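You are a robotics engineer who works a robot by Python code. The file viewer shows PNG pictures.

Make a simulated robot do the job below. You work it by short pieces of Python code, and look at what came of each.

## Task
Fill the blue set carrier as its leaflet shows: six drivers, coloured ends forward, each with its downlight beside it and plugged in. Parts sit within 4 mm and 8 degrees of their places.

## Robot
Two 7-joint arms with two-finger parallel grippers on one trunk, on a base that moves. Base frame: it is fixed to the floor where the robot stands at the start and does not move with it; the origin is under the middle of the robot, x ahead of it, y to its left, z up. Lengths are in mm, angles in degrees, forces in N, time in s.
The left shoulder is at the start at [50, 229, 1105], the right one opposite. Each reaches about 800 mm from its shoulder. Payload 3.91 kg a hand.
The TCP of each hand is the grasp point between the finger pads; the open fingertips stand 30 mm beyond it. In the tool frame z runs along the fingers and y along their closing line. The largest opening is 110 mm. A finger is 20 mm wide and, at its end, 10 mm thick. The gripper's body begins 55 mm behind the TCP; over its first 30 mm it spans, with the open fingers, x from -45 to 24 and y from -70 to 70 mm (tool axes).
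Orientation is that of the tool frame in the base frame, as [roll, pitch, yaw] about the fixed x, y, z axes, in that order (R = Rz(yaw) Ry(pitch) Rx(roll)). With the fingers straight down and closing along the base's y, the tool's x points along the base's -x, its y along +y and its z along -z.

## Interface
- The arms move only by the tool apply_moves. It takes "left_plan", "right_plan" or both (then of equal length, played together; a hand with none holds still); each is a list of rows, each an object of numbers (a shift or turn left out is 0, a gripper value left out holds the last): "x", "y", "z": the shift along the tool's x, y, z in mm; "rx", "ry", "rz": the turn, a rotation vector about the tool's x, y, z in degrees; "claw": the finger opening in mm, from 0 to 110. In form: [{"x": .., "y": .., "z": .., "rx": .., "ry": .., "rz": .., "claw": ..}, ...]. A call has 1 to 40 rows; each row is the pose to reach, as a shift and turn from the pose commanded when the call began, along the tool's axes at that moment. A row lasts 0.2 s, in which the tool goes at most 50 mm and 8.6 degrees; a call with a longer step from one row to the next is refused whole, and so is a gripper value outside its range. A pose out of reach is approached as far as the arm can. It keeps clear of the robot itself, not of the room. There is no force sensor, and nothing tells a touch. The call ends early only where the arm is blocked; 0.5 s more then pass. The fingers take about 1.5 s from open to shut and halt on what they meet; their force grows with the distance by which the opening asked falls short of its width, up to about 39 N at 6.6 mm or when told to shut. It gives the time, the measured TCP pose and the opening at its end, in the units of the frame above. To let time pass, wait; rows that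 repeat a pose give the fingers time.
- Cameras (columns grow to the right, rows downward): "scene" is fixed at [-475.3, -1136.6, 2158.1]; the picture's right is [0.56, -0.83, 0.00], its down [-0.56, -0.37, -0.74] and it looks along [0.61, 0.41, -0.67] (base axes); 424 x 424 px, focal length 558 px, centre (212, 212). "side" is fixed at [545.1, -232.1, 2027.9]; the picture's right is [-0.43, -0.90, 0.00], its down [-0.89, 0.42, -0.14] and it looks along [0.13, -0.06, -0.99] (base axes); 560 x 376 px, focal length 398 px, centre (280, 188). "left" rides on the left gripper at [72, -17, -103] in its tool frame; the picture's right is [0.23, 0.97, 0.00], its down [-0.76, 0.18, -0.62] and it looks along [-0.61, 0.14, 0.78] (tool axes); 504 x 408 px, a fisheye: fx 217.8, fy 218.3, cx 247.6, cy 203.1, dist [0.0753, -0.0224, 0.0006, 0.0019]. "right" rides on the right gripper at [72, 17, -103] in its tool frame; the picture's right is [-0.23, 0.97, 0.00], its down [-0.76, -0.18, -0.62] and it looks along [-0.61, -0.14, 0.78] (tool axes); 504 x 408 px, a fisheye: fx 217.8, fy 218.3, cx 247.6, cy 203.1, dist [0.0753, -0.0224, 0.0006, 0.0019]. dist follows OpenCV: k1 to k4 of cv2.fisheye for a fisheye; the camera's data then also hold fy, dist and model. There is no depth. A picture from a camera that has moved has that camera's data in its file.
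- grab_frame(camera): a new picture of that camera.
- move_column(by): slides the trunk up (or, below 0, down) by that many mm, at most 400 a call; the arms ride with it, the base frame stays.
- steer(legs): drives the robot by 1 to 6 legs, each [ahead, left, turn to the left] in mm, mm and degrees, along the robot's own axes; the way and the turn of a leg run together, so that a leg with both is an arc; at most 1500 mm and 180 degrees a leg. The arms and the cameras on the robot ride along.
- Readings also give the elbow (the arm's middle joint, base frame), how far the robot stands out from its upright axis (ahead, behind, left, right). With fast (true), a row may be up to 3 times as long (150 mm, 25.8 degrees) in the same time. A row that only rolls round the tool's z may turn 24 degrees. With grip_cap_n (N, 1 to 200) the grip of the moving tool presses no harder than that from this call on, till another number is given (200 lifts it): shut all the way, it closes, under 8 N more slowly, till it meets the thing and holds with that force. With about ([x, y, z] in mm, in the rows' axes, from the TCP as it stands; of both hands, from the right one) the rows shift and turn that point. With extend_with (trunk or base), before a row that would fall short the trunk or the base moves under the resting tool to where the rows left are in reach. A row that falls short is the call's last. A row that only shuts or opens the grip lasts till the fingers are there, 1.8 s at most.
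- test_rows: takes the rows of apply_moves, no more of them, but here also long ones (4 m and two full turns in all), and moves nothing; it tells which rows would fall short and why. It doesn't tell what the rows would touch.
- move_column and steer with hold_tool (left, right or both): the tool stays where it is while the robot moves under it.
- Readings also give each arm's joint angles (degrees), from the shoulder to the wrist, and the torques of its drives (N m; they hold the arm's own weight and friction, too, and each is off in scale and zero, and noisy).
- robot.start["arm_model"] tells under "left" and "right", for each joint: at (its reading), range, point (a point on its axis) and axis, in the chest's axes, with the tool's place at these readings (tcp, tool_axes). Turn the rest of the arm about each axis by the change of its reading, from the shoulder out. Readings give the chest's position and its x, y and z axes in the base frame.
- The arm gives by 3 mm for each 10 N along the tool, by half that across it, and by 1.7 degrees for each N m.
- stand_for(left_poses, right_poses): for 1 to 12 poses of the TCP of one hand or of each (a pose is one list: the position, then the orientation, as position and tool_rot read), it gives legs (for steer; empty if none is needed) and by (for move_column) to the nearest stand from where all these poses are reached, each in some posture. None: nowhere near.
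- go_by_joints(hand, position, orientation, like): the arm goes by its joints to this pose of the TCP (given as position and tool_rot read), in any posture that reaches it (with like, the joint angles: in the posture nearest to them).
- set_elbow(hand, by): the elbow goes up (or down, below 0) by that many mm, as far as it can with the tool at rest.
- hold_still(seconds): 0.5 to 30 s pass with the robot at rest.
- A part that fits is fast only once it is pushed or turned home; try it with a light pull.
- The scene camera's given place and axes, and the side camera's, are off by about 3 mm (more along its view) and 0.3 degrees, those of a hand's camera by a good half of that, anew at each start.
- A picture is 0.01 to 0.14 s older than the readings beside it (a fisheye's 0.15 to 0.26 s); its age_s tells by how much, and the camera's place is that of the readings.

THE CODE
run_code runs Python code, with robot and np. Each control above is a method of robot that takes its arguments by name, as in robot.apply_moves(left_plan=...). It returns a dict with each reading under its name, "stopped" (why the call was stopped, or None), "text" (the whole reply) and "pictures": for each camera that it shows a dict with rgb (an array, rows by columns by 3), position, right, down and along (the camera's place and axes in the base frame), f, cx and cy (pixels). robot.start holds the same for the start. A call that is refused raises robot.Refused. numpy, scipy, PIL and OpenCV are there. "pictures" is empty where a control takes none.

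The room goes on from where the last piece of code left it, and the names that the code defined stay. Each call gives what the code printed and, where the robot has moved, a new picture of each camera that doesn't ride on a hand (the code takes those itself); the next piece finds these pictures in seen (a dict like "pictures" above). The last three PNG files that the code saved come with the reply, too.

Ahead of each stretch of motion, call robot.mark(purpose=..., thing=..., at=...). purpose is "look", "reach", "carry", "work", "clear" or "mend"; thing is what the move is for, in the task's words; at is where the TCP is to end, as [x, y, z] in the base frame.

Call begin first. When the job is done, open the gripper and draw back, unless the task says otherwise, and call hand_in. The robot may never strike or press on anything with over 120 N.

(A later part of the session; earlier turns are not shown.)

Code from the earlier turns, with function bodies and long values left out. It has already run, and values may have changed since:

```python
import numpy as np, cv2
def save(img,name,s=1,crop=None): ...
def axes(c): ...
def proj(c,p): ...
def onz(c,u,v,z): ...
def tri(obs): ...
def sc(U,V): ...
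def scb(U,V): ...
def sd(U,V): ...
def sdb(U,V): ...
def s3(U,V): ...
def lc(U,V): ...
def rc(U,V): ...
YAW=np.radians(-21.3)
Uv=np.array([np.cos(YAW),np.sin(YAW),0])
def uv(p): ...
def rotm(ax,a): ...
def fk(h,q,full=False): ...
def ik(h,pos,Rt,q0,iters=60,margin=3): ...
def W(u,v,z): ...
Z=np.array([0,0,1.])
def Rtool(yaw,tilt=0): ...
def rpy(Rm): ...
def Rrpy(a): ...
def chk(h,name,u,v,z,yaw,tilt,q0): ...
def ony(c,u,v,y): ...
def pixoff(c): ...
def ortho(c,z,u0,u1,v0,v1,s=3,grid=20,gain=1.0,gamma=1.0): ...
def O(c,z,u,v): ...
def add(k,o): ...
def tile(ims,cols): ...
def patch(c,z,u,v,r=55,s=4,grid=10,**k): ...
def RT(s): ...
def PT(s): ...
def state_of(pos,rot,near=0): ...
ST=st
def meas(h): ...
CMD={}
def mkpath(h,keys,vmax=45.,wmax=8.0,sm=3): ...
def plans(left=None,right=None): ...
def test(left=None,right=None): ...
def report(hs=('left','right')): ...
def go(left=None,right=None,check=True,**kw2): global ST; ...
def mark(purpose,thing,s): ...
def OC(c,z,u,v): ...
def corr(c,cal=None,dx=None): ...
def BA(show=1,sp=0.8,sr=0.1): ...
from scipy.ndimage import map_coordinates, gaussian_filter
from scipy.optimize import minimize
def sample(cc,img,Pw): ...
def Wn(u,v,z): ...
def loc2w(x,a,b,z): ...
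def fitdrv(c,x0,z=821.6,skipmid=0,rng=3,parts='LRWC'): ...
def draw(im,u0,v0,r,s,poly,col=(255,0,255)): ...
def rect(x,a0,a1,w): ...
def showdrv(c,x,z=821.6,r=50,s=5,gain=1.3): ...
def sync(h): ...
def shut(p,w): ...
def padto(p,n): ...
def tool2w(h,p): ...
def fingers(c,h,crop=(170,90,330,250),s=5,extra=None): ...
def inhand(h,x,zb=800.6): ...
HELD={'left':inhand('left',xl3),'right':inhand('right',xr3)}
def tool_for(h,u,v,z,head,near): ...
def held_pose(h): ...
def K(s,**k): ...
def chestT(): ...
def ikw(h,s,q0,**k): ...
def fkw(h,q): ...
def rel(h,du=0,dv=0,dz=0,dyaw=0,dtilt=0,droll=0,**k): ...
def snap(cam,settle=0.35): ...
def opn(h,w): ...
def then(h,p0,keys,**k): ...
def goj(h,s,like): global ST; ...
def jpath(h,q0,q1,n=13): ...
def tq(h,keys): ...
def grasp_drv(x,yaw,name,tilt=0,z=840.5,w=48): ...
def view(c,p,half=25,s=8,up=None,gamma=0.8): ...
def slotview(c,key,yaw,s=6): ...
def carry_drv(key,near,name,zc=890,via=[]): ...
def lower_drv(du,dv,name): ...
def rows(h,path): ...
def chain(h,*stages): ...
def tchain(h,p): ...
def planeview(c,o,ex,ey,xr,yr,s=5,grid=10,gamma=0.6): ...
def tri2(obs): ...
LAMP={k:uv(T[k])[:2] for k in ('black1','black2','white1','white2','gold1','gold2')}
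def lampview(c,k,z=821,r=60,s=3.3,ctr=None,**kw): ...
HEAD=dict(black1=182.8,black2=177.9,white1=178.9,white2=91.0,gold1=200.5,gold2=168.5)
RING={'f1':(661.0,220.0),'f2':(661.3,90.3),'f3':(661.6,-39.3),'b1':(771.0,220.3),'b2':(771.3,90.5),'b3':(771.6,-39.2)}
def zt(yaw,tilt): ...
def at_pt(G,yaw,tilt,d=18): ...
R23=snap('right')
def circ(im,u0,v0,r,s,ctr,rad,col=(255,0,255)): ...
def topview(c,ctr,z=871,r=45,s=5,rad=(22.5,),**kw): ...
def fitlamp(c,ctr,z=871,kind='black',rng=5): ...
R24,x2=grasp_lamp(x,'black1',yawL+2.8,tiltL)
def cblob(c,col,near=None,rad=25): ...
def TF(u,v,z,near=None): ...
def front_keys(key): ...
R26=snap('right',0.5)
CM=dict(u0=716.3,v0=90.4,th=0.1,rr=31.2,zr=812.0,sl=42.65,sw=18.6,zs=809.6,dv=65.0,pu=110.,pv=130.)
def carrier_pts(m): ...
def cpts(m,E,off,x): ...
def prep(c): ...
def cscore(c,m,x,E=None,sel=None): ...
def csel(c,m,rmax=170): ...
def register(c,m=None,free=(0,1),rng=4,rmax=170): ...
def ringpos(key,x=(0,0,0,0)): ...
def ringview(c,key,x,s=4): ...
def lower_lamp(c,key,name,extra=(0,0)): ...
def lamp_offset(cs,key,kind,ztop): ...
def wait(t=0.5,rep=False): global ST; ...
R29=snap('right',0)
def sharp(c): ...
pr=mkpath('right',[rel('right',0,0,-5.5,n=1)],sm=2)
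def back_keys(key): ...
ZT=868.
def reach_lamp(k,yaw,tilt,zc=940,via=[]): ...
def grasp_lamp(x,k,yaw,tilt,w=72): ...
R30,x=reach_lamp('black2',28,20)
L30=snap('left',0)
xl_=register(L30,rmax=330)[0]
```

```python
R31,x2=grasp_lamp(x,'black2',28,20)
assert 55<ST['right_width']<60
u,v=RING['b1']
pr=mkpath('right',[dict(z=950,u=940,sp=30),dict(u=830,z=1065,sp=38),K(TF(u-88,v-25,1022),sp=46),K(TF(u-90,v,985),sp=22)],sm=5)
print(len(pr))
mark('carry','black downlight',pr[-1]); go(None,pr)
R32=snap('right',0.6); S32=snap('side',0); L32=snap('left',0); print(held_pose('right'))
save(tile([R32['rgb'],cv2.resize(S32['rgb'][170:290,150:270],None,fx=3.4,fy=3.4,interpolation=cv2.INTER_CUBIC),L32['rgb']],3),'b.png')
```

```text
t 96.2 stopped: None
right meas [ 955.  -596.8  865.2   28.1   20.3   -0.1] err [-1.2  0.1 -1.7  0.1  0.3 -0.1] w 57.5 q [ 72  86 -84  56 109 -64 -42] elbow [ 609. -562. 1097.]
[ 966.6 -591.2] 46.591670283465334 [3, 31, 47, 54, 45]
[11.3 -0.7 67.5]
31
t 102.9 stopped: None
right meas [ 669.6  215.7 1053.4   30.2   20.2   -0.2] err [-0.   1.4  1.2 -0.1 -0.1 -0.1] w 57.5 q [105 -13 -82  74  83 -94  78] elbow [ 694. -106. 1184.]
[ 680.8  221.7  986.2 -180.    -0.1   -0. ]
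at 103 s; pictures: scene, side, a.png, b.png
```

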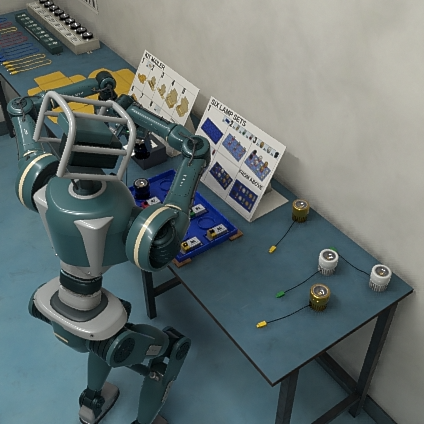

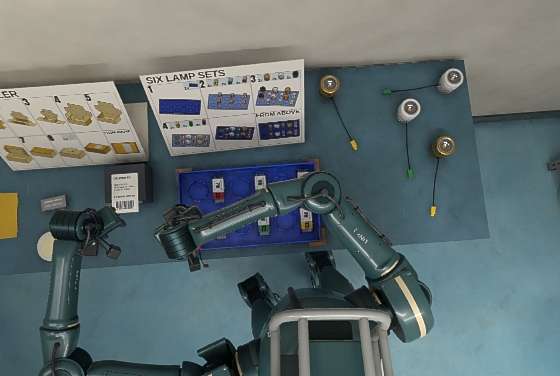

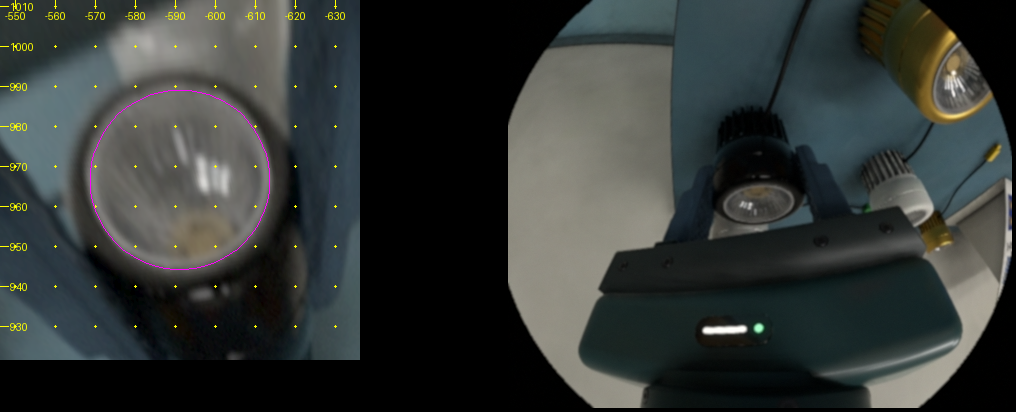

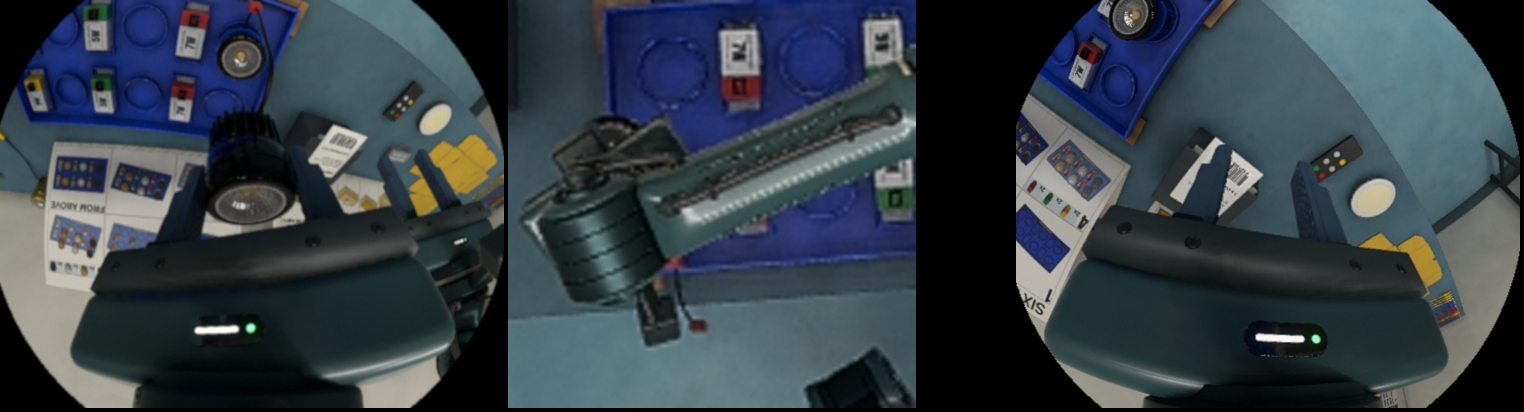

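```python
def fitlamp3(c,ctr,z,kind='black'):
    cc=corr(c); g=gaussian_filter(c['rgb'].astype(float).min(2),0.5); a=np.linspace(0,2*np.pi,120,endpoint=False)
    def I(x,r): return sample(cc,g,Wn(x[0]+r*np.cos(a),x[1]+r*np.sin(a),np.full(120,x[2])))
    def f(x):
        m=I(x,21); s=np.clip(m-I(x,18.6),-40,40)
        if kind!='white': s=s+np.clip(m-I(x,23.4),-60,60)
        return -s.mean()
    o=uv(cc['position']); best=None
    for zz in np.arange(z-4,z+4.1,2):
        c0=o[:2]+(np.array(ctr)-o[:2])*(o[2]-zz)/(o[2]-z)
        x,s_=fitlamp(c,c0,z=zz,kind=kind,rng=3)
        if best is None or s_>best[0]: best=(s_,np.r_[x,zz])
    x0=best[1]; d=(x0-o)/np.linalg.norm(x0-o)
    r=minimize(f,x0,method='Nelder-Mead',options=dict(xatol=.02,fatol=.005,initial_simplex=x0+np.vstack([np.zeros(3),np.eye(3)[:2]*.4,d*1.5])))
    return r.x,-r.fun
def intool(c,p):
    """table-frame point in the tool frame, from the camera's own place (free of reading noise)"""
    h=c['cam']; sg=1 if h=='right' else -1
    A=np.array([[-.2278*sg,.9737,0],[-.7617,-.1782*sg,-.623],[-.6066,-.1419*sg,.7822]])
    q=axes(c)@(W(*p)-np.array(c['position'])); return np.array([72,17*sg,-103])+q@A
for n,c,ctr,z in [('R24',R24,(957.4,-365.6),871),('R26',R26,(660,222),886),('R29',R29,(661,223),885),('R31',R31,(963,-593),870),('R32',R32,(678,220),1058),('R23',R23,(958.9,-366.8),871),('R30',R30,(961,-594),868)]:
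    x,s_=fitlamp3(c,ctr,z); print(n,x,'%.0f'%s_,intool(c,x))
print(tri([(corr(c),*cblob(c,'red',n,7)) for c,n in ((R32,(255,7)),(S32,(199,247)))]), uv(tri([(corr(c),*cblob(c,'red',n,7)) for c,n in ((R32,(255,7)),(S32,(199,247)))])[0]))
```

```text
R24 [ 959.1 -362.6  868.8] 53 [-10.7   0.4   5.1]
R26 [662.4 222.8 886.7] 52 [-10.6   0.3   4.9]
R29 [662.  222.9 885.5] 47 [-10.6   0.3   4.9]
R31 [ 964.  -592.2  870. ] 54 [-10.5   0.4   1.1]
R32 [ 679.   219.3 1056.8] 59 [-10.8   0.3   1.2]
R23 [ 961.1 -363.1  866.5] 74 [ 9.8 -4.7 50.7]
R30 [ 963.6 -593.5  865.2] 78 [ 4.2 -3.4 49.7]
(array([635.1, -18.8, 878.7]), [array([-0.7, -0.6]), array([-0.3, -0.1])]) [598.5 213.1 878.7]
at 103 s; pictures: none, as the robot has not moved
```

```python
def set_held_lamp(c,x,head):
    pt=intool(c,x); Rt=Rrpy(ST['right_tool_rot'])
    HELD['right']=(pt+Rt.T@(-70*Z),Rt.T@rotm(Z,YAW+np.radians(head)))
set_held_lamp(R32,fitlamp3(R32,(679,219),1057)[0],held_pose('right')[3]); print(held_pose('right'))
def pause(p,n=2): return np.vstack([p]+[p[-1:]]*n)
u,v=RING['b1']
pr=mkpath('right',[K(TF(u-55,v,966),sp=22),K(TF(u-20,v,940),sp=22),K(TF(u,v,900),sp=22),K(TF(u,v,816.5),sp=22)],sm=4)
mark('carry','black downlight',pr[-1]); go(None,pause(pr))
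R33=snap('right',0); L33=snap('left',0); S33=snap('side',0)
def lamp_vs_ring(c,key,kind):
    hp=held_pose('right'); x,s_,n=register(c); x3=register(c,free=(0,1,2))[0]; f,s2=fitlamp3(c,hp[:2],hp[2]+70,kind)
    print('held',hp,'rim',f,'%.0f'%s2,'reg',x[:2],'%.2f'%s_,n,'reg3',x3[:3],'shift',ringpos(key,x)-f[:2],ringpos(key,x3)-f[:2])
    return ringpos(key,x)-f[:2],f
d,f=lamp_vs_ring(R33,'b1','black')
xl_=register(L33,rmax=330)[0]; print('left',ringpos('b1',xl_)-fitlamp(L33,f[:2],z=f[2])[0])
save(tile([R33['rgb'],cv2.resize(S33['rgb'][170:290,150:270],None,fx=3.4,fy=3.4,interpolation=cv2.INTER_CUBIC),L33['rgb']],3),'b.png')
```

```text
[ 678.6  221.2  986.  -180.     0.     0. ]
t 106.0 stopped: None
right meas [763.  215.4 884.1  30.2  20.2  -0.2] err [ 1.   0.6  0.2 -0.1  0.   0. ] w 57.5 q [ 88  -9 -96  66  71 -76  69] elbow [ 716. -117. 1089.]
held [ 772.   220.9  816.7 -180.     0.     0. ] rim [770.6 219.6 887.4] 60 reg [0.8 0.9] 0.27 215 reg3 [0.3 1.1 1.1] shift [1.  1.9] [0.6 2.1]
left [1.4 1.7]
at 106 s; pictures: scene, side, b.png
```

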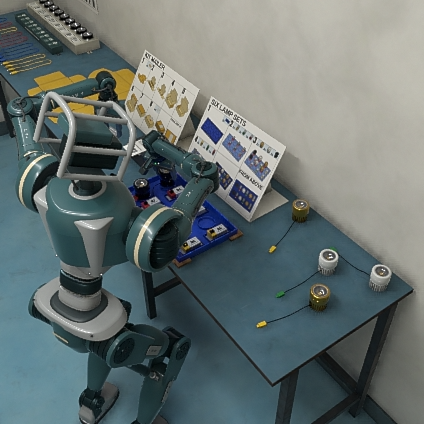

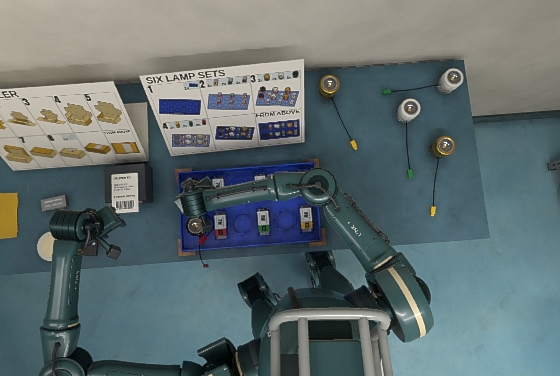

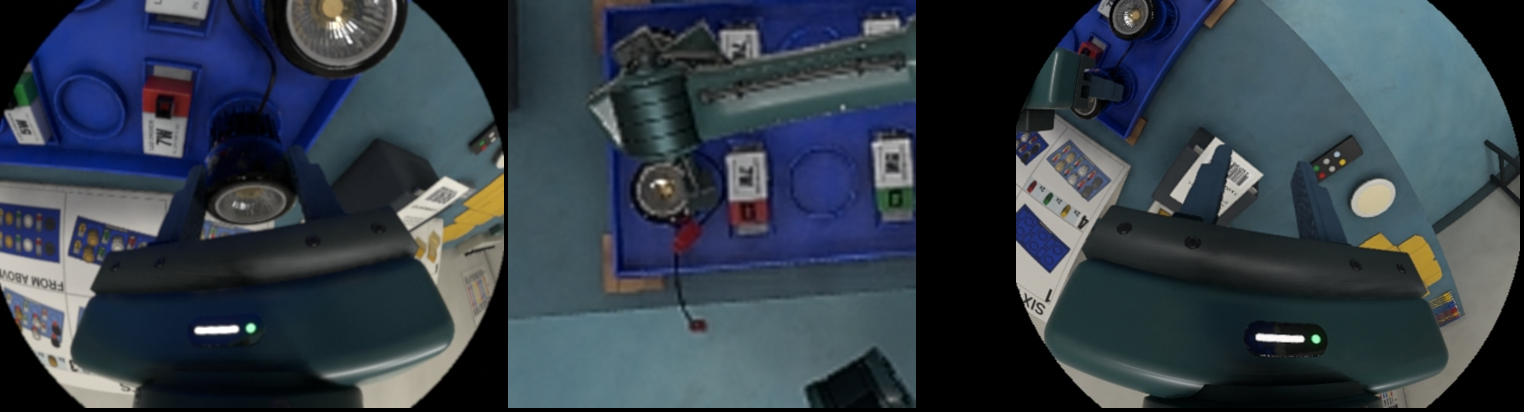

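```python
save(tile([ortho(corr(S33),815,540,760,130,290,4,10,gamma=.7),ortho(corr(R33),815,540,760,130,290,4,10,gamma=.6)],2),'a.png')
```

```text
at 106 s; pictures: a.png
```

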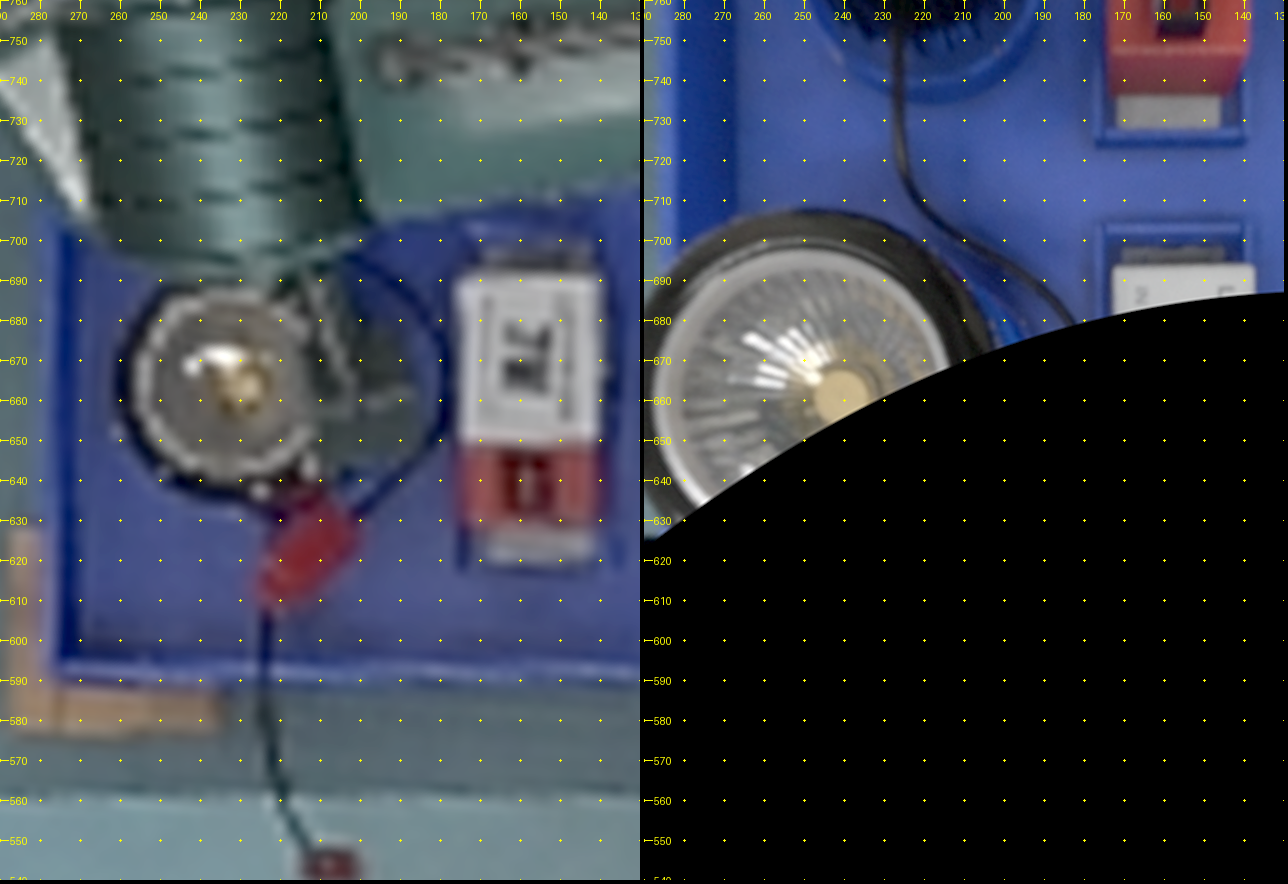

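```python
u,v=RING['b1']; u+=0.3; v+=1.2
pr=mkpath('right',[K(TF(u-5,v-5,890),sp=35),K(TF(715,170,990),sp=35),K(TF(745,110,1000),sp=28),K(TF(783,52,975),sp=20),K(TF(784,50,942),sp=12),K(TF(780,90,915),sp=18),K(TF(773,175,868),sp=24),K(TF(u,v,848),sp=22),K(TF(u,v,816.5),sp=18)],sm=5)
print(len(pr))
mark('mend','black downlight',pr[-1]); go(None,pause(pr))
R34=snap('right',0); L34=snap('left',0); S34=snap('side',0)
d,f=lamp_vs_ring(R34,'b1','black')
xl_=register(L34,rmax=330)[0]; print('left',ringpos('b1',xl_)-fitlamp(L34,f[:2],z=f[2])[0])
save(tile([R34['rgb'],ortho(corr(R34),808,660,780,20,240,3.4,10,gamma=.6)],2),'b.png')
```

```text
30
t 112.5 stopped: None
right meas [763.1 216.6 883.5  30.2  20.2  -0.2] err [ 0.8  0.7 -0.4 -0.1  0.   0. ] w 57.5 q [ 87  -9 -94  65  70 -77  68] elbow [ 718. -117. 1089.]
held [ 772.1  222.2  816.1 -180.     0.     0. ] rim [771.7 220.6 889. ] 59 reg [1.1 0.8] 0.23 225 reg3 [0.4 1.  1.6] shift [0.3 0.8] [-0.4  1. ]
left [0.8 0.4]
at 113 s; pictures: scene, side, b.png
```

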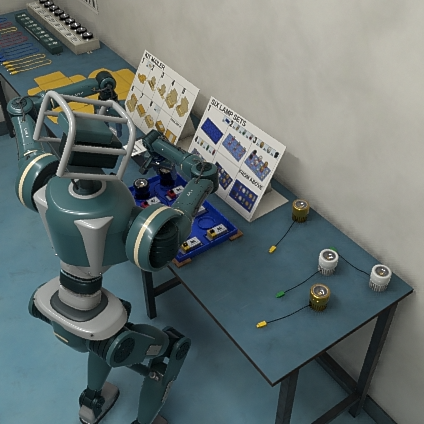

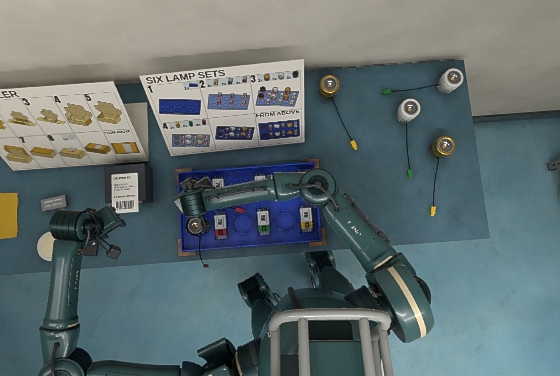

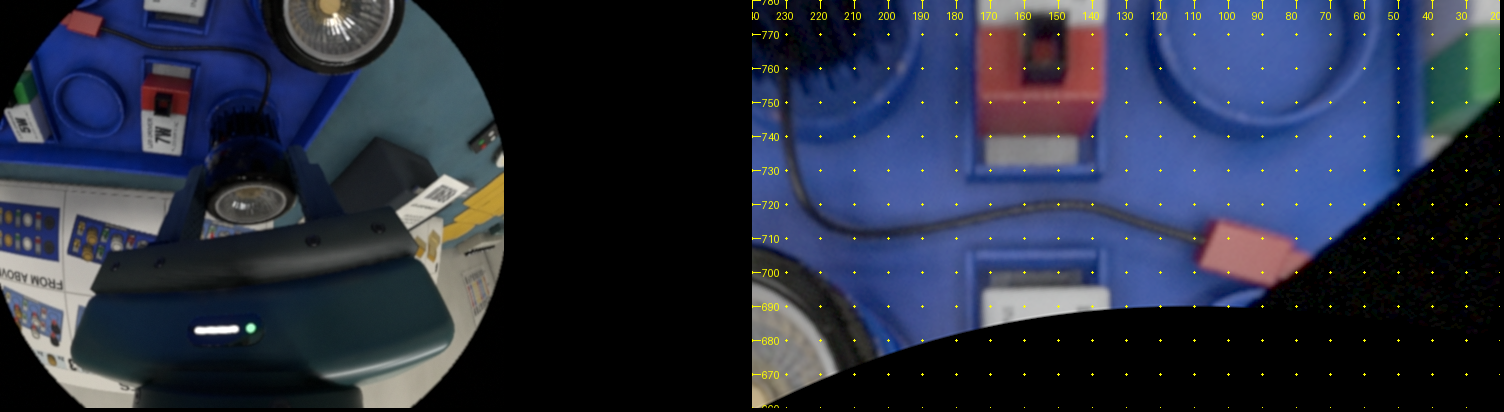

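```python
c0=CMD['right'].copy()
pr=mkpath('right',[rel('right',14,24,44,sp=16),dict(n=1),rel('right',0.3,0.7,10,sp=16),rel('right',0.3,0.7,0,n=1)],sm=3)
mark('mend','black downlight',pr[-1]); go(None,pause(pr))
R35=snap('right',0); L35=snap('left',0)
d,f=lamp_vs_ring(R35,'b1','black')
xl_=register(L35,rmax=330)[0]; print('left',ringpos('b1',xl_)-fitlamp(L35,f[:2],z=f[2])[0])
save(ortho(corr(R35),808,660,780,60,240,4,10,gamma=.6),'b.png')
```

```text
t 115.0 stopped: None
right meas [762.9 216.7 883.9  30.3  20.2  -0.2] err [ 0.3  0.1 -0.   0.   0.   0. ] w 57.5 q [ 86  -9 -93  66  68 -78  68] elbow [ 716. -118. 1082.]
held [ 771.9  222.3  816.5 -179.9   -0.     0. ] rim [770.3 221.7 889.7] 56 reg [1.2 1.8] 0.21 211 reg3 [0.4 2.2 2.4] shift [1.8 0.7] [1.  1.1]
left [ 3.  -0.1]
at 115 s; pictures: scene, side, b.png
```

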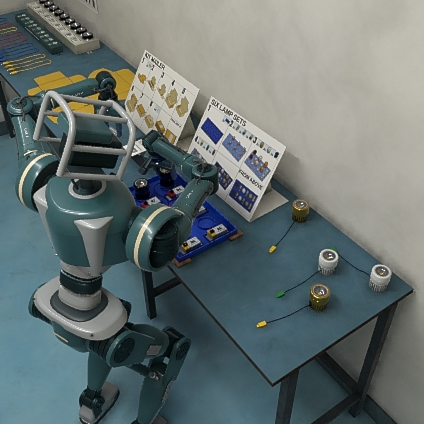

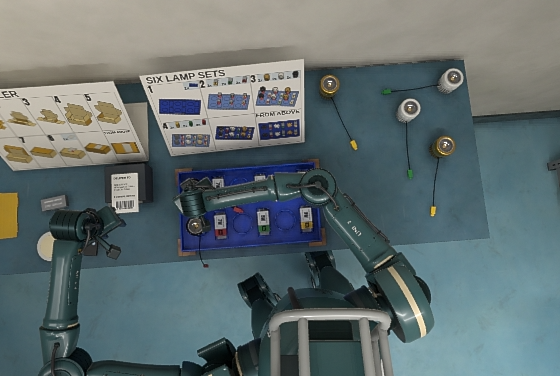

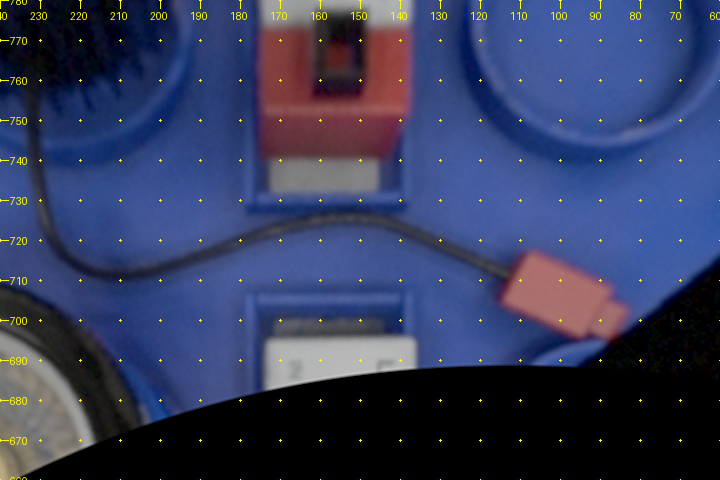

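```python
def seat_lamp(d,name,purpose='carry'):
    hz=held_pose('right')[2]
    pr=mkpath('right',[rel('right',d[0],d[1],-1,n=1),rel('right',d[0],d[1],807.5-hz,n=1)],sm=2)
    mark(purpose,name,pr[-1]); go(None,pr)
    hz=held_pose('right')[2]; print('base z',hz,ST['right_joint torques'])
    if hz>809.8: print('ON THE RIM'); return False
    pr=mkpath('right',[rel('right',0,0,-6.2,n=1)],sm=2); mark(purpose,name,pr[-1]); go(None,pr)
    print('base z',held_pose('right')[2],ST['right_joint torques']); return True
ok=seat_lamp((1.7,0.6),'black downlight')
```

```text
t 115.9 stopped: None
right meas [763.8 218.  874.9  30.3  20.2  -0.2] err [-0.6  0.8 -0.   0.   0.   0. ] w 57.5 q [ 85  -9 -94  64  68 -77  68] elbow [ 717. -118. 1077.]
base z 807.4822567653379 [15.66, -0.27, 5.55, 0.43, -0.45, 0.14, 0.08]
t 116.6 stopped: None
right meas [764.9 216.7 868.6  30.2  20.1  -0.2] err [ 0.6 -0.6 -0.1 -0.1 -0.1  0. ] w 57.5 q [ 84  -9 -94  64  67 -77  68] elbow [ 712. -115. 1076.]
base z 801.1639384270584 [15.44, -0.43, 5.63, 0.4, -0.4, 0.15, 0.01]
at 117 s; pictures: scene, side
```

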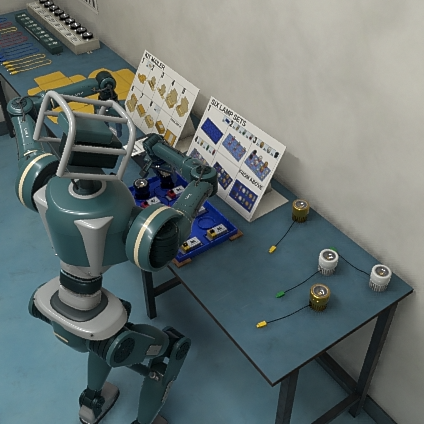

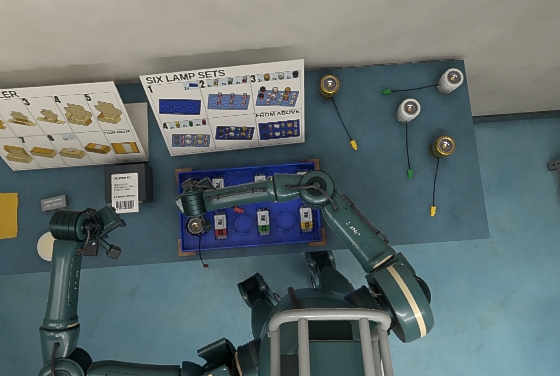

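```python
def reach_lamp(k,yaw,tilt,zc=940,via=[]):
    g=at_pt([*LAMP[k],850],yaw,tilt); c=CMD['right']; d=g[:2]-c[:2]; d=d/np.linalg.norm(d)
    pr=then('right',opn('right',74),[dict(z=zc,sp=35)]+via+[K(g,z=max(zc,g[2]+65),u=g[0]-20*d[0],v=g[1]-20*d[1],claw=80),K(g,z=g[2]+48,n=1)])
    mark('reach',k[:-1]+' downlight',pr[-1]); go(None,pr)
    c=snap('right'); x,s_=fitlamp(c,LAMP[k],z=869,kind=k[:-1]); print(k,x,s_,'expected',LAMP[k])
    save(tile([topview(c,x,z=869,s=3)],1),'a.png'); return c,x
def grasp_lamp(x,k,yaw,tilt,w=72):
    g=at_pt([x[0],x[1],850],yaw,tilt); e=meas('right')-CMD['right'][:6]; g[:2]-=0.5*e[:2]
    pr=mkpath('right',[K(g,z=g[2]+30,n=1.0),K(g,claw=w,n=1.6)])
    mark('reach',k[:-1]+' downlight',pr[-1]); go(None,shut(pr,46))
    c=snap('right'); x2,s_=fitlamp3(c,x,869,kind=k[:-1]); print(x2,s_,intool(c,x2))
    set_held_lamp(c,x2,HEAD[k])
    save(topview(c,x2,z=x2[2],s=3),'a.png'); return c,x2
R36,x=reach_lamp('white1',29,15)
```

```text
t 121.7 stopped: None
right meas [ 962.8 -441.1  914.8   29.    15.1   -0.1] err [-0.8  0.1 -0.6 -0.   0.1 -0.1] w 78.9 q [ 82  81 -83  80  92 -74  -9] elbow [ 635. -550. 1103.]
white1 [ 971.3 -441.8] 36.04537435796812 expected [ 967.6 -438.9]
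at 122 s; pictures: scene, side, a.png
```

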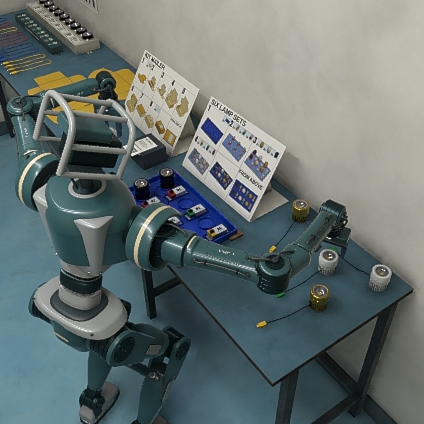

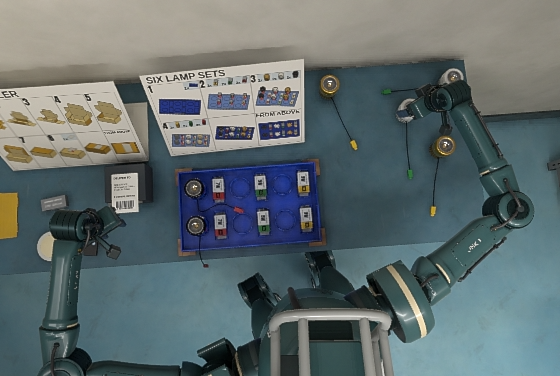

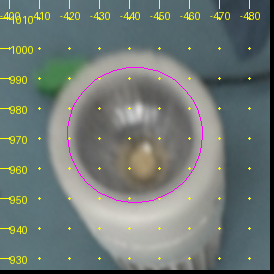

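```python
R37,x2=grasp_lamp([970.3,-441.5],'white1',29,15)
def profile(c,x):
    cc=corr(c); g=c['rgb'].astype(float).min(2); a=np.linspace(0,2*np.pi,120,endpoint=False)
    return [int(sample(cc,g,Wn(x[0]+r*np.cos(a),x[1]+r*np.sin(a),np.full(120,x[2]))).mean()) for r in np.arange(17,25.1,.5)]
print(profile(R37,x2)); print(profile(R31,fitlamp3(R31,(964,-592),870)[0]))
save(tile([topview(R37,x2,z=x2[2],s=6,r=35,rad=(19.7,22.3)),view(R37,W(*x2)-25*Z,half=50,s=4.2,up=Z)],2),'a.png')
```

```text
t 123.6 stopped: None
right meas [ 965.1 -444.3  866.3   28.9   15.1   -0.2] err [-1.5 -0.5 -1.1 -0.1  0.1 -0.2] w 57.7 q [ 76  80 -85  78  92 -67 -11] elbow [ 636. -545. 1096.]
[ 970.3 -442.   869.1] 28.64172803918511 [-6.2  0.5 -0.6]
[59, 59, 60, 62, 65, 72, 80, 88, 92, 93, 94, 94, 96, 97, 98, 99, 100]
[63, 62, 62, 63, 66, 70, 75, 79, 79, 74, 64, 52, 42, 34, 29, 27, 27]
at 124 s; pictures: scene, side, a.png
```

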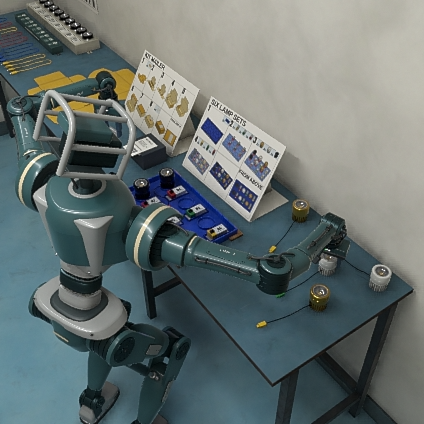

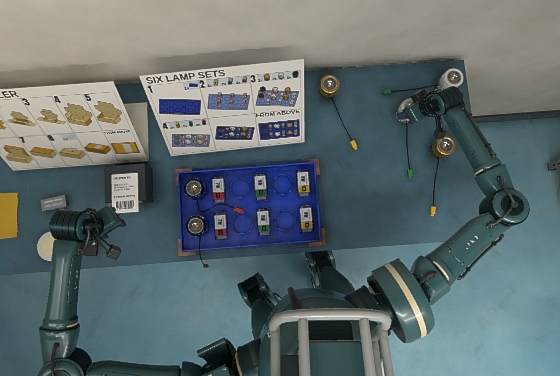

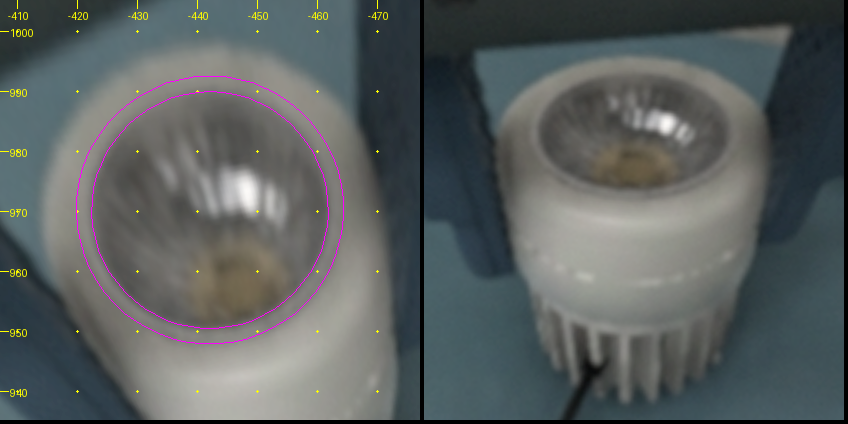

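```python
pr=mkpath('right',[dict(z=950,u=945,sp=32),dict(u=850,v=-425,z=1058,sp=40)]+[dict(k,sp=46) if i==0 else k for i,k in enumerate(front_keys('f2'))][:-1]+[K(TF(*RING['f2'],816.5),sp=18)],sm=5)
print(len(pr))
mark('carry','white downlight',pr[-1]); go(None,pause(pr))
R38=snap('right',0)
d,f=lamp_vs_ring(R38,'f2','white')
def ringview2(c,key,f,s=4):
    x=register(c)[0]; u,v=ringpos(key,x); zr=CM['zr']; im=patch(c,zr,u,v,r=50,s=s,gamma=.7,gain=1.2); im=circ(im,u,v,50,s,(u,v),30.6)
    a=np.linspace(0,2*np.pi,60); o=np.array(corr(c)['position'])
    Q=Wn(f[0]+25*np.cos(a),f[1]+25*np.sin(a),np.full(60,f[2]-70)); Q=o+(Q-o)*((zr-o[2])/(Q[:,2]-o[2]))[:,None]
    return draw(im,u,v,50,s,[uv(q)[:2] for q in Q],(0,255,0))
save(tile([R38['rgb'],ringview2(R38,'f2',f)],2),'a.png')
```

```text
30
t 130.1 stopped: None
right meas [656.   86.  885.3  29.9  15.   -0.3] err [-0.6 -1.   0.9 -0.2 -0.1 -0.1] w 57.4 q [ 89   8 -97 109  71 -84  94] elbow [ 758. -203. 1103.]
held [660.6  89.3 817.4 179.9  -0.1  -0. ] rim [661.6  89.5 888.5] 32 reg [2.2 1.2] 0.22 191 reg3 [1.1 1.3 2.2] shift [1.9 1.9] [0.8 2. ]
at 130 s; pictures: scene, side, a.png
```

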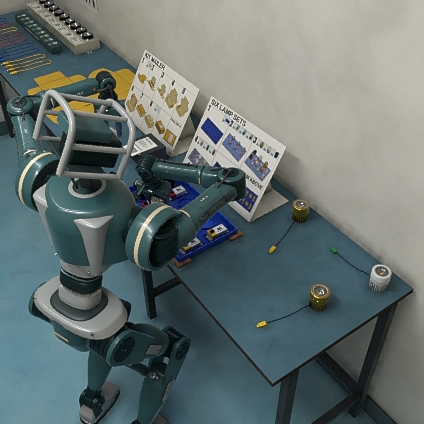

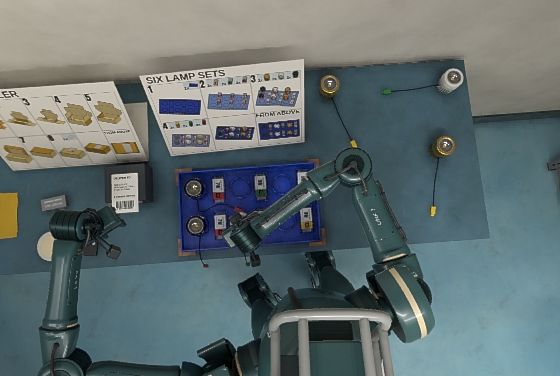

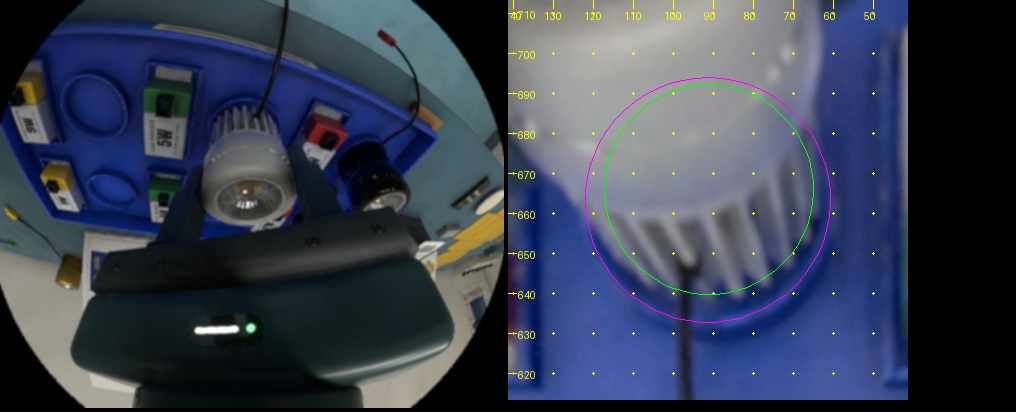

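```python
ok=seat_lamp((1.1,1.9),'white downlight')
```

```text
t 131.0 stopped: None
right meas [656.5  87.8 873.7  29.9  15.   -0.3] err [-1.2 -1.1 -0.7 -0.2 -0.1 -0.1] w 57.4 q [ 88   8 -98 108  70 -84  94] elbow [ 757. -199. 1094.]
base z 805.8309405827783 [13.15, 0.13, 6.28, 0.48, -0.4, -0.02, 0.08]
t 131.7 stopped: None
right meas [657.5  88.3 869.5  29.9  15.1  -0.2] err [-0.1 -0.6  1.3 -0.2  0.  -0. ] w 57.4 q [ 87   8 -98 108  70 -83  94] elbow [ 757. -198. 1094.]
base z 801.6399856832488 [12.73, -0.64, 5.36, 0.72, -0.18, -0.08, 0.11]
at 132 s; pictures: scene, side
```

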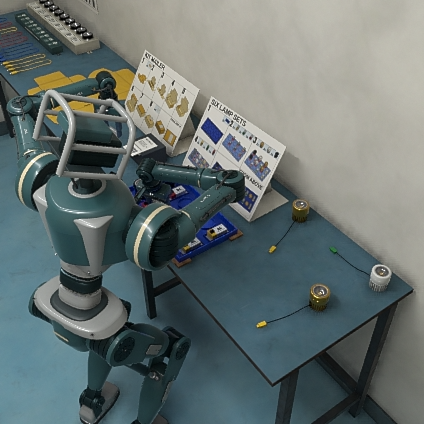

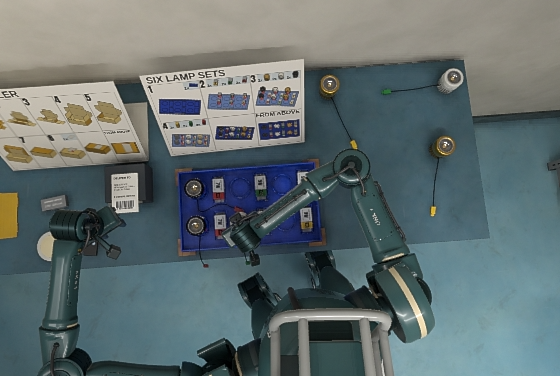

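```python
S39=snap('side',0); R39=snap('right',0)
p,r=tri([(corr(c),*cblob(c,'red',n,9)) for c,n in ((R38,(386,37)),(R26,(343,16)),(S39,(205,265)))]); print(uv(p),r)
save(tile([ortho(corr(S39),725,500,640,40,260,3,10,gamma=.6),planeview(R38,W(0,222,0),Uv,Z,(510,650),(690,850),s=3,grid=10)],2),'a.png')
for h,v,yaw,tilt in [('left',222,180,-12),('left',90,180,-12),('left',-39,180,-12),('left',222,0,12),('left',90,0,12),('left',-39,0,12),('right',-39,180,-12),('right',-39,0,12),('right',90,180,-12)]:
    g=at_pt([548,v,725],yaw,tilt,d=25)
    p=chain(h,[dict(z=max(960,CMD[h][2])),K(g,z=930,u=600),K(g,z=g[2]+60),K(g)])
    print(h,v,yaw,tchain(h,p)[:170])
```

```text
code61:10: RuntimeWarning: Mean of empty slice.
  ys,xs=np.nonzero(m); return xs.mean()-pixoff(c),ys.mean()-pixoff(c)
numpy/_core/_methods.py:144: RuntimeWarning: invalid value encountered in scalar divide
  ret = ret.dtype.type(ret / rcount)
[nan nan nan] [array([nan, nan]), array([nan, nan]), array([nan, nan])]
left 222 180 every row is in reach
left 90 180 left hand would fall short: row 18, 19, 20, 21, 22, 24, 25, 26 (row 18: the arm would meet the other arm; short by 18.0 mm and 8.0 degrees; another posture of the arm rea
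left -39 180 left hand would fall short: row 14, 15, 16, 17, 18, 19, 20, 21, 22, 23, 24, 25, 26 (row 14: the arm would meet the other arm; short by 22.0 mm and 7.0 degrees; another po
left 222 0 every row is in reach
left 90 0 left hand would fall short: row 7, 8, 9, 10, 11, 12, 13, 14 (row 7: the arm would meet the other arm; short by 4.0 mm and 0.0 degrees; another posture of the arm reaches 
left -39 0 left hand would fall short: row 7, 8, 9, 10, 11, 12, 13, 14, 15, 16, 17 (row 7: the arm would meet the other arm; short by 13.0 mm and 1.0 degrees; no clear posture reach
right -39 180 every row is in reach
right -39 0 every row is in reach
right 90 180 every row is in reach
at 132 s; pictures: scene, side, a.png
```

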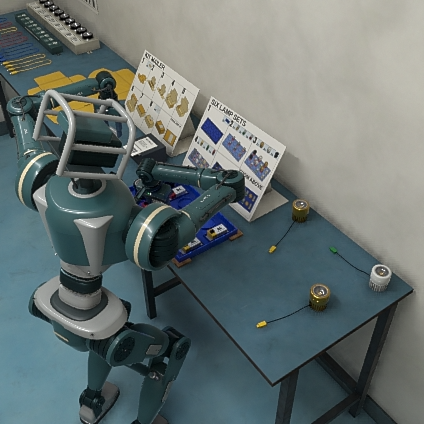

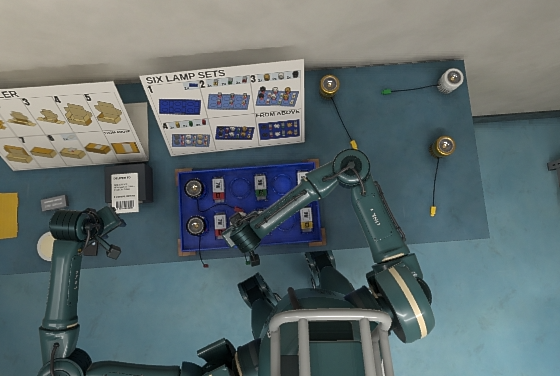

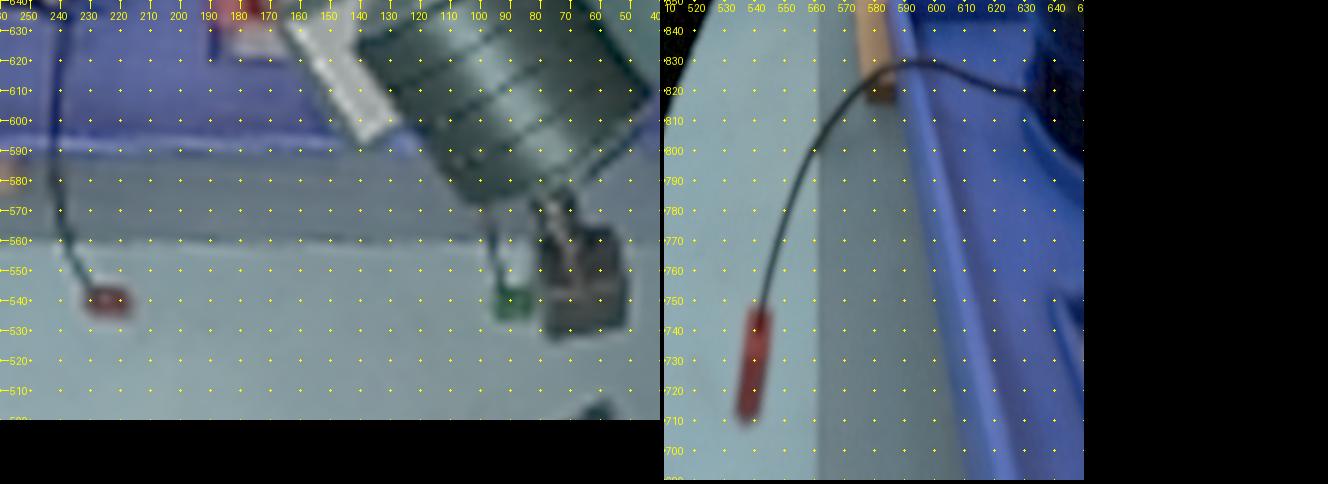

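```python
R40,x=reach_lamp('gold2',28.4,8)
print(fitlamp3(R40,x,869,'gold'))
```

```text
t 136.6 stopped: None
right meas [ 841.5 -531.2  914.2   28.6    8.2   -0. ] err [-1.6 -0.2 -1.6  0.2  0.2 -0. ] w 80.2 q [ 91 103 -92  96  92 -81 -15] elbow [ 522. -596. 1108.]
gold2 [ 848.1 -531.1] 64.75520681863432 expected [ 845.4 -529.8]
(array([ 849. , -530.9,  867.6]), np.float64(66.06249692504086))
at 137 s; pictures: scene, side, a.png
```

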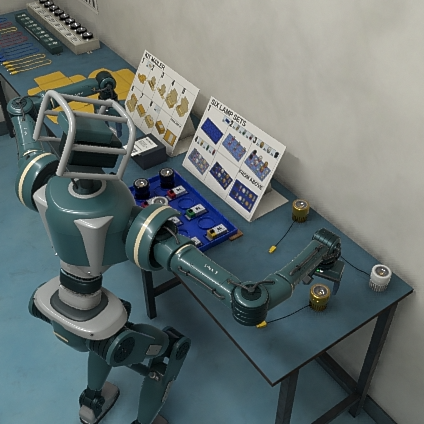

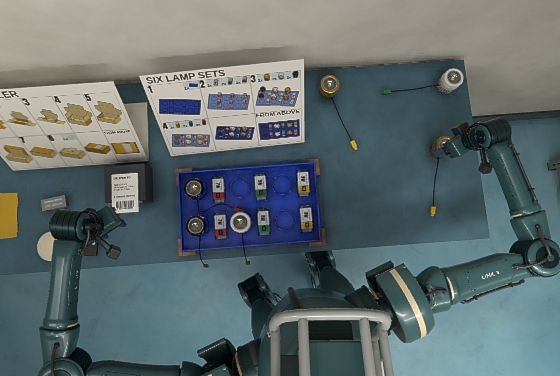

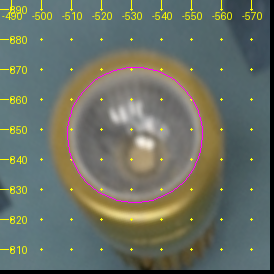

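```python
R41,x2=grasp_lamp(x,'gold2',28.4,8)
assert 55<ST['right_width']<60
fk_=front_keys('f3')
pr=mkpath('right',[dict(z=945,u=825,v=-525,sp=32),dict(u=765,v=-470,z=1055,sp=40),K(TF(735,-270,990),sp=46),dict(fk_[0],sp=40)]+fk_[1:-1]+[K(TF(RING['f3'][0]+.5,RING['f3'][1]+1,816.5),sp=18)],sm=5)
print(len(pr))
mark('carry','gold downlight',pr[-1]); go(None,pause(pr))
R42=snap('right',0)
d,f=lamp_vs_ring(R42,'f3','gold')
save(tile([R42['rgb'],ringview2(R42,'f3',f)],2),'a.png')
```

```text
t 138.6 stopped: None
right meas [ 846.5 -531.2  865.9   28.6    8.3   -0. ] err [-0.3  1.  -1.9  0.2  0.3 -0. ] w 57.9 q [ 87 102 -98  94  92 -72 -16] elbow [ 531. -591. 1108.]
[ 847.3 -531.1  869.2] 70.04041231020743 [-2.4  0.3  0.1]
29
t 144.9 stopped: None
right meas [660.9 -39.4 886.2  40.    8.2  -0.2] err [ 0.4  0.6 -0.1 -0.2 -0.1 -0.2] w 57.9 q [ 91  32 -98 130  78 -82  80] elbow [ 766. -325. 1110.]
held [662.3 -37.6 816.4 179.9  -0.2  -0.1] rim [661.3 -38.9 888.5] 68 reg [0.6 1.1] 0.29 100 reg3 [0.3 0.9 1.2] shift [1.  0.2] [ 0.7 -0. ]
at 145 s; pictures: scene, side, a.png
```

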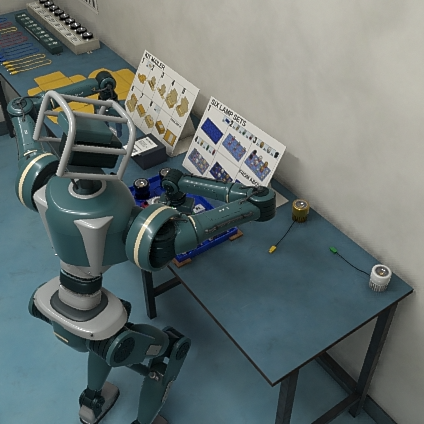

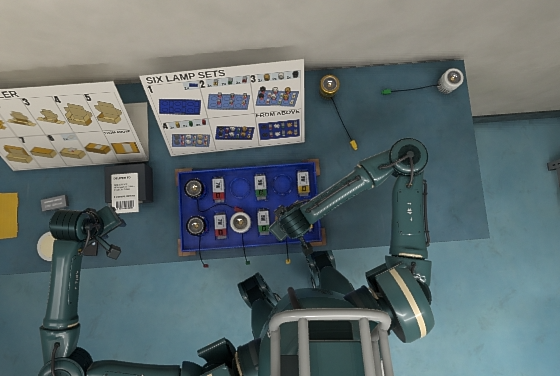

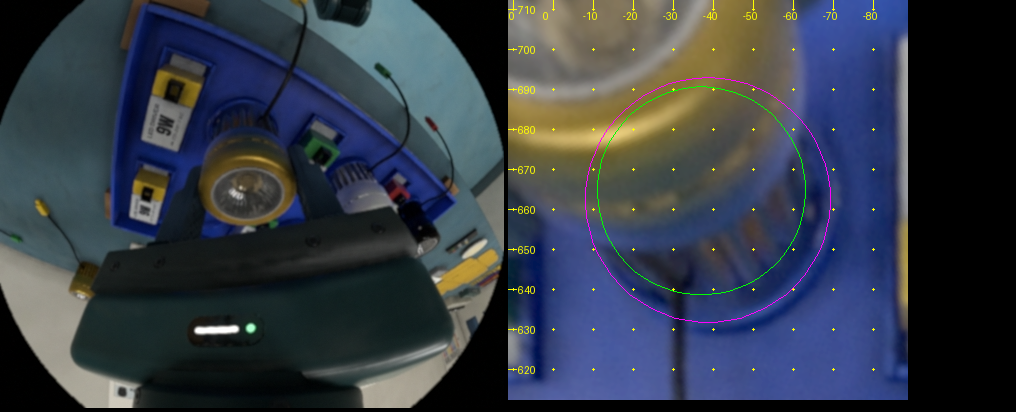

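```python
ok=seat_lamp((0.7,0.0),'gold downlight')
if ok:
    R43,x=reach_lamp('gold1',50.5,15,zc=945,via=[dict(u=900,v=-205,yaw=48,tilt=13)])
```

```text
t 145.9 stopped: None
right meas [662.  -40.1 878.   40.    8.2  -0.2] err [ 0.8 -0.   0.6 -0.2 -0.1 -0.2] w 57.9 q [ 90  32 -99 129  76 -81  80] elbow [ 766. -326. 1103.]
base z 808.1953971314268 [11.18, -0.19, 5.31, 0.26, -0.25, 0.05, 0.06]
t 146.7 stopped: None
right meas [661.1 -40.2 871.4  40.    8.2  -0.2] err [-0.1 -0.2  0.2 -0.2 -0.1 -0.2] w 57.9 q [  89   32 -100  129   75  -81   80] elbow [ 765. -326. 1099.]
base z 801.5953971314268 [11.13, -0.03, 5.3, 0.48, -0.23, 0.03, 0.03]
t 150.6 stopped: None
right meas [1057.9 -207.2  914.3   50.3   14.9   -0.3] err [ 0.6 -0.  -1.1 -0.2 -0.1 -0.3] w 78.8 q [ 88  41 -88  50  94 -75 -21] elbow [ 761. -378. 1104.]
gold1 [1061.9 -203. ] 56.34175859047941 expected [1060.3 -203.5]
at 151 s; pictures: scene, side, a.png
```

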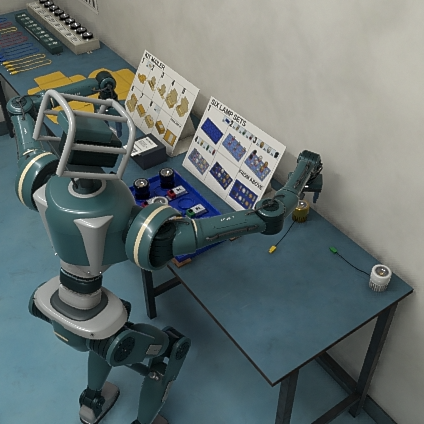

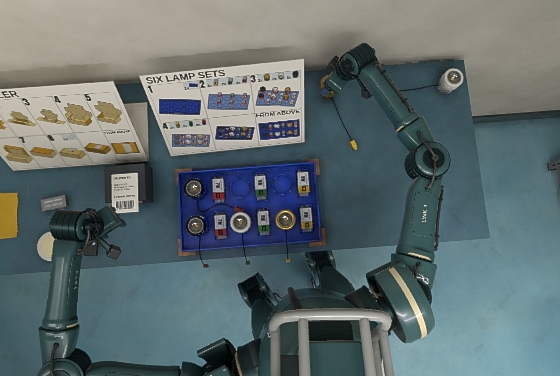

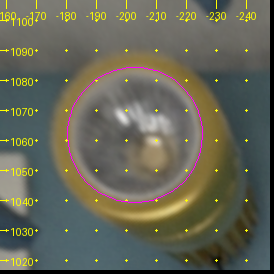

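```python
R44,x2=grasp_lamp(x,'gold1',50.5,15)
assert 55<ST['right_width']<60
u,v=RING['b3']; u+=.5; v+=1
pr=mkpath('right',[dict(z=935,u=1030,v=-220,sp=32),dict(u=925,v=-245,z=1040,yaw=42,sp=40),K(TF(800,-218,968),sp=34),K(TF(789,-205,936),sp=16),K(TF(785,-160,912),sp=20),K(TF(776,-85,876),sp=24),K(TF(u,v,852),sp=22),K(TF(u,v,816.5),sp=18)],sm=5)
print(len(pr))
mark('carry','gold downlight',pr[-1]); go(None,pause(pr))
R45=snap('right',0); S45=snap('side',0)
d,f=lamp_vs_ring(R45,'b3','gold')
save(tile([R45['rgb'],ringview2(R45,'b3',f),ortho(corr(S45),812,620,800,-220,-20,2.2,20,gamma=.7)],3),'a.png')
```

```text
t 152.4 stopped: None
right meas [1057.3 -207.5  865.7   50.3   14.8   -0.2] err [-1.3 -0.9 -1.7 -0.2 -0.2 -0.2] w 57.9 q [ 84  40 -90  48  95 -70 -23] elbow [ 755. -373. 1086.]
[1062.6 -200.7  867.7] 54.47322069983964 [-7.1  0.4  2. ]
27
t 158.4 stopped: None
right meas [766.3 -42.5 885.4  30.   14.6  -0.1] err [ 0.4 -0.3 -1.2  0.1 -0.2  0.1] w 57.5 q [ 90  38 -98 118  72 -78  73] elbow [ 761. -361. 1107.]
held [ 772.3  -38.8  815.3 -179.8   -0.1    0.2] rim [771.5 -38.9 888.3] 55 reg [1.2 1.3] 0.26 218 reg3 [0.9 1.1 1.3] shift [1.5 0.8] [1.1 0.6]
at 158 s; pictures: scene, side, a.png
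```

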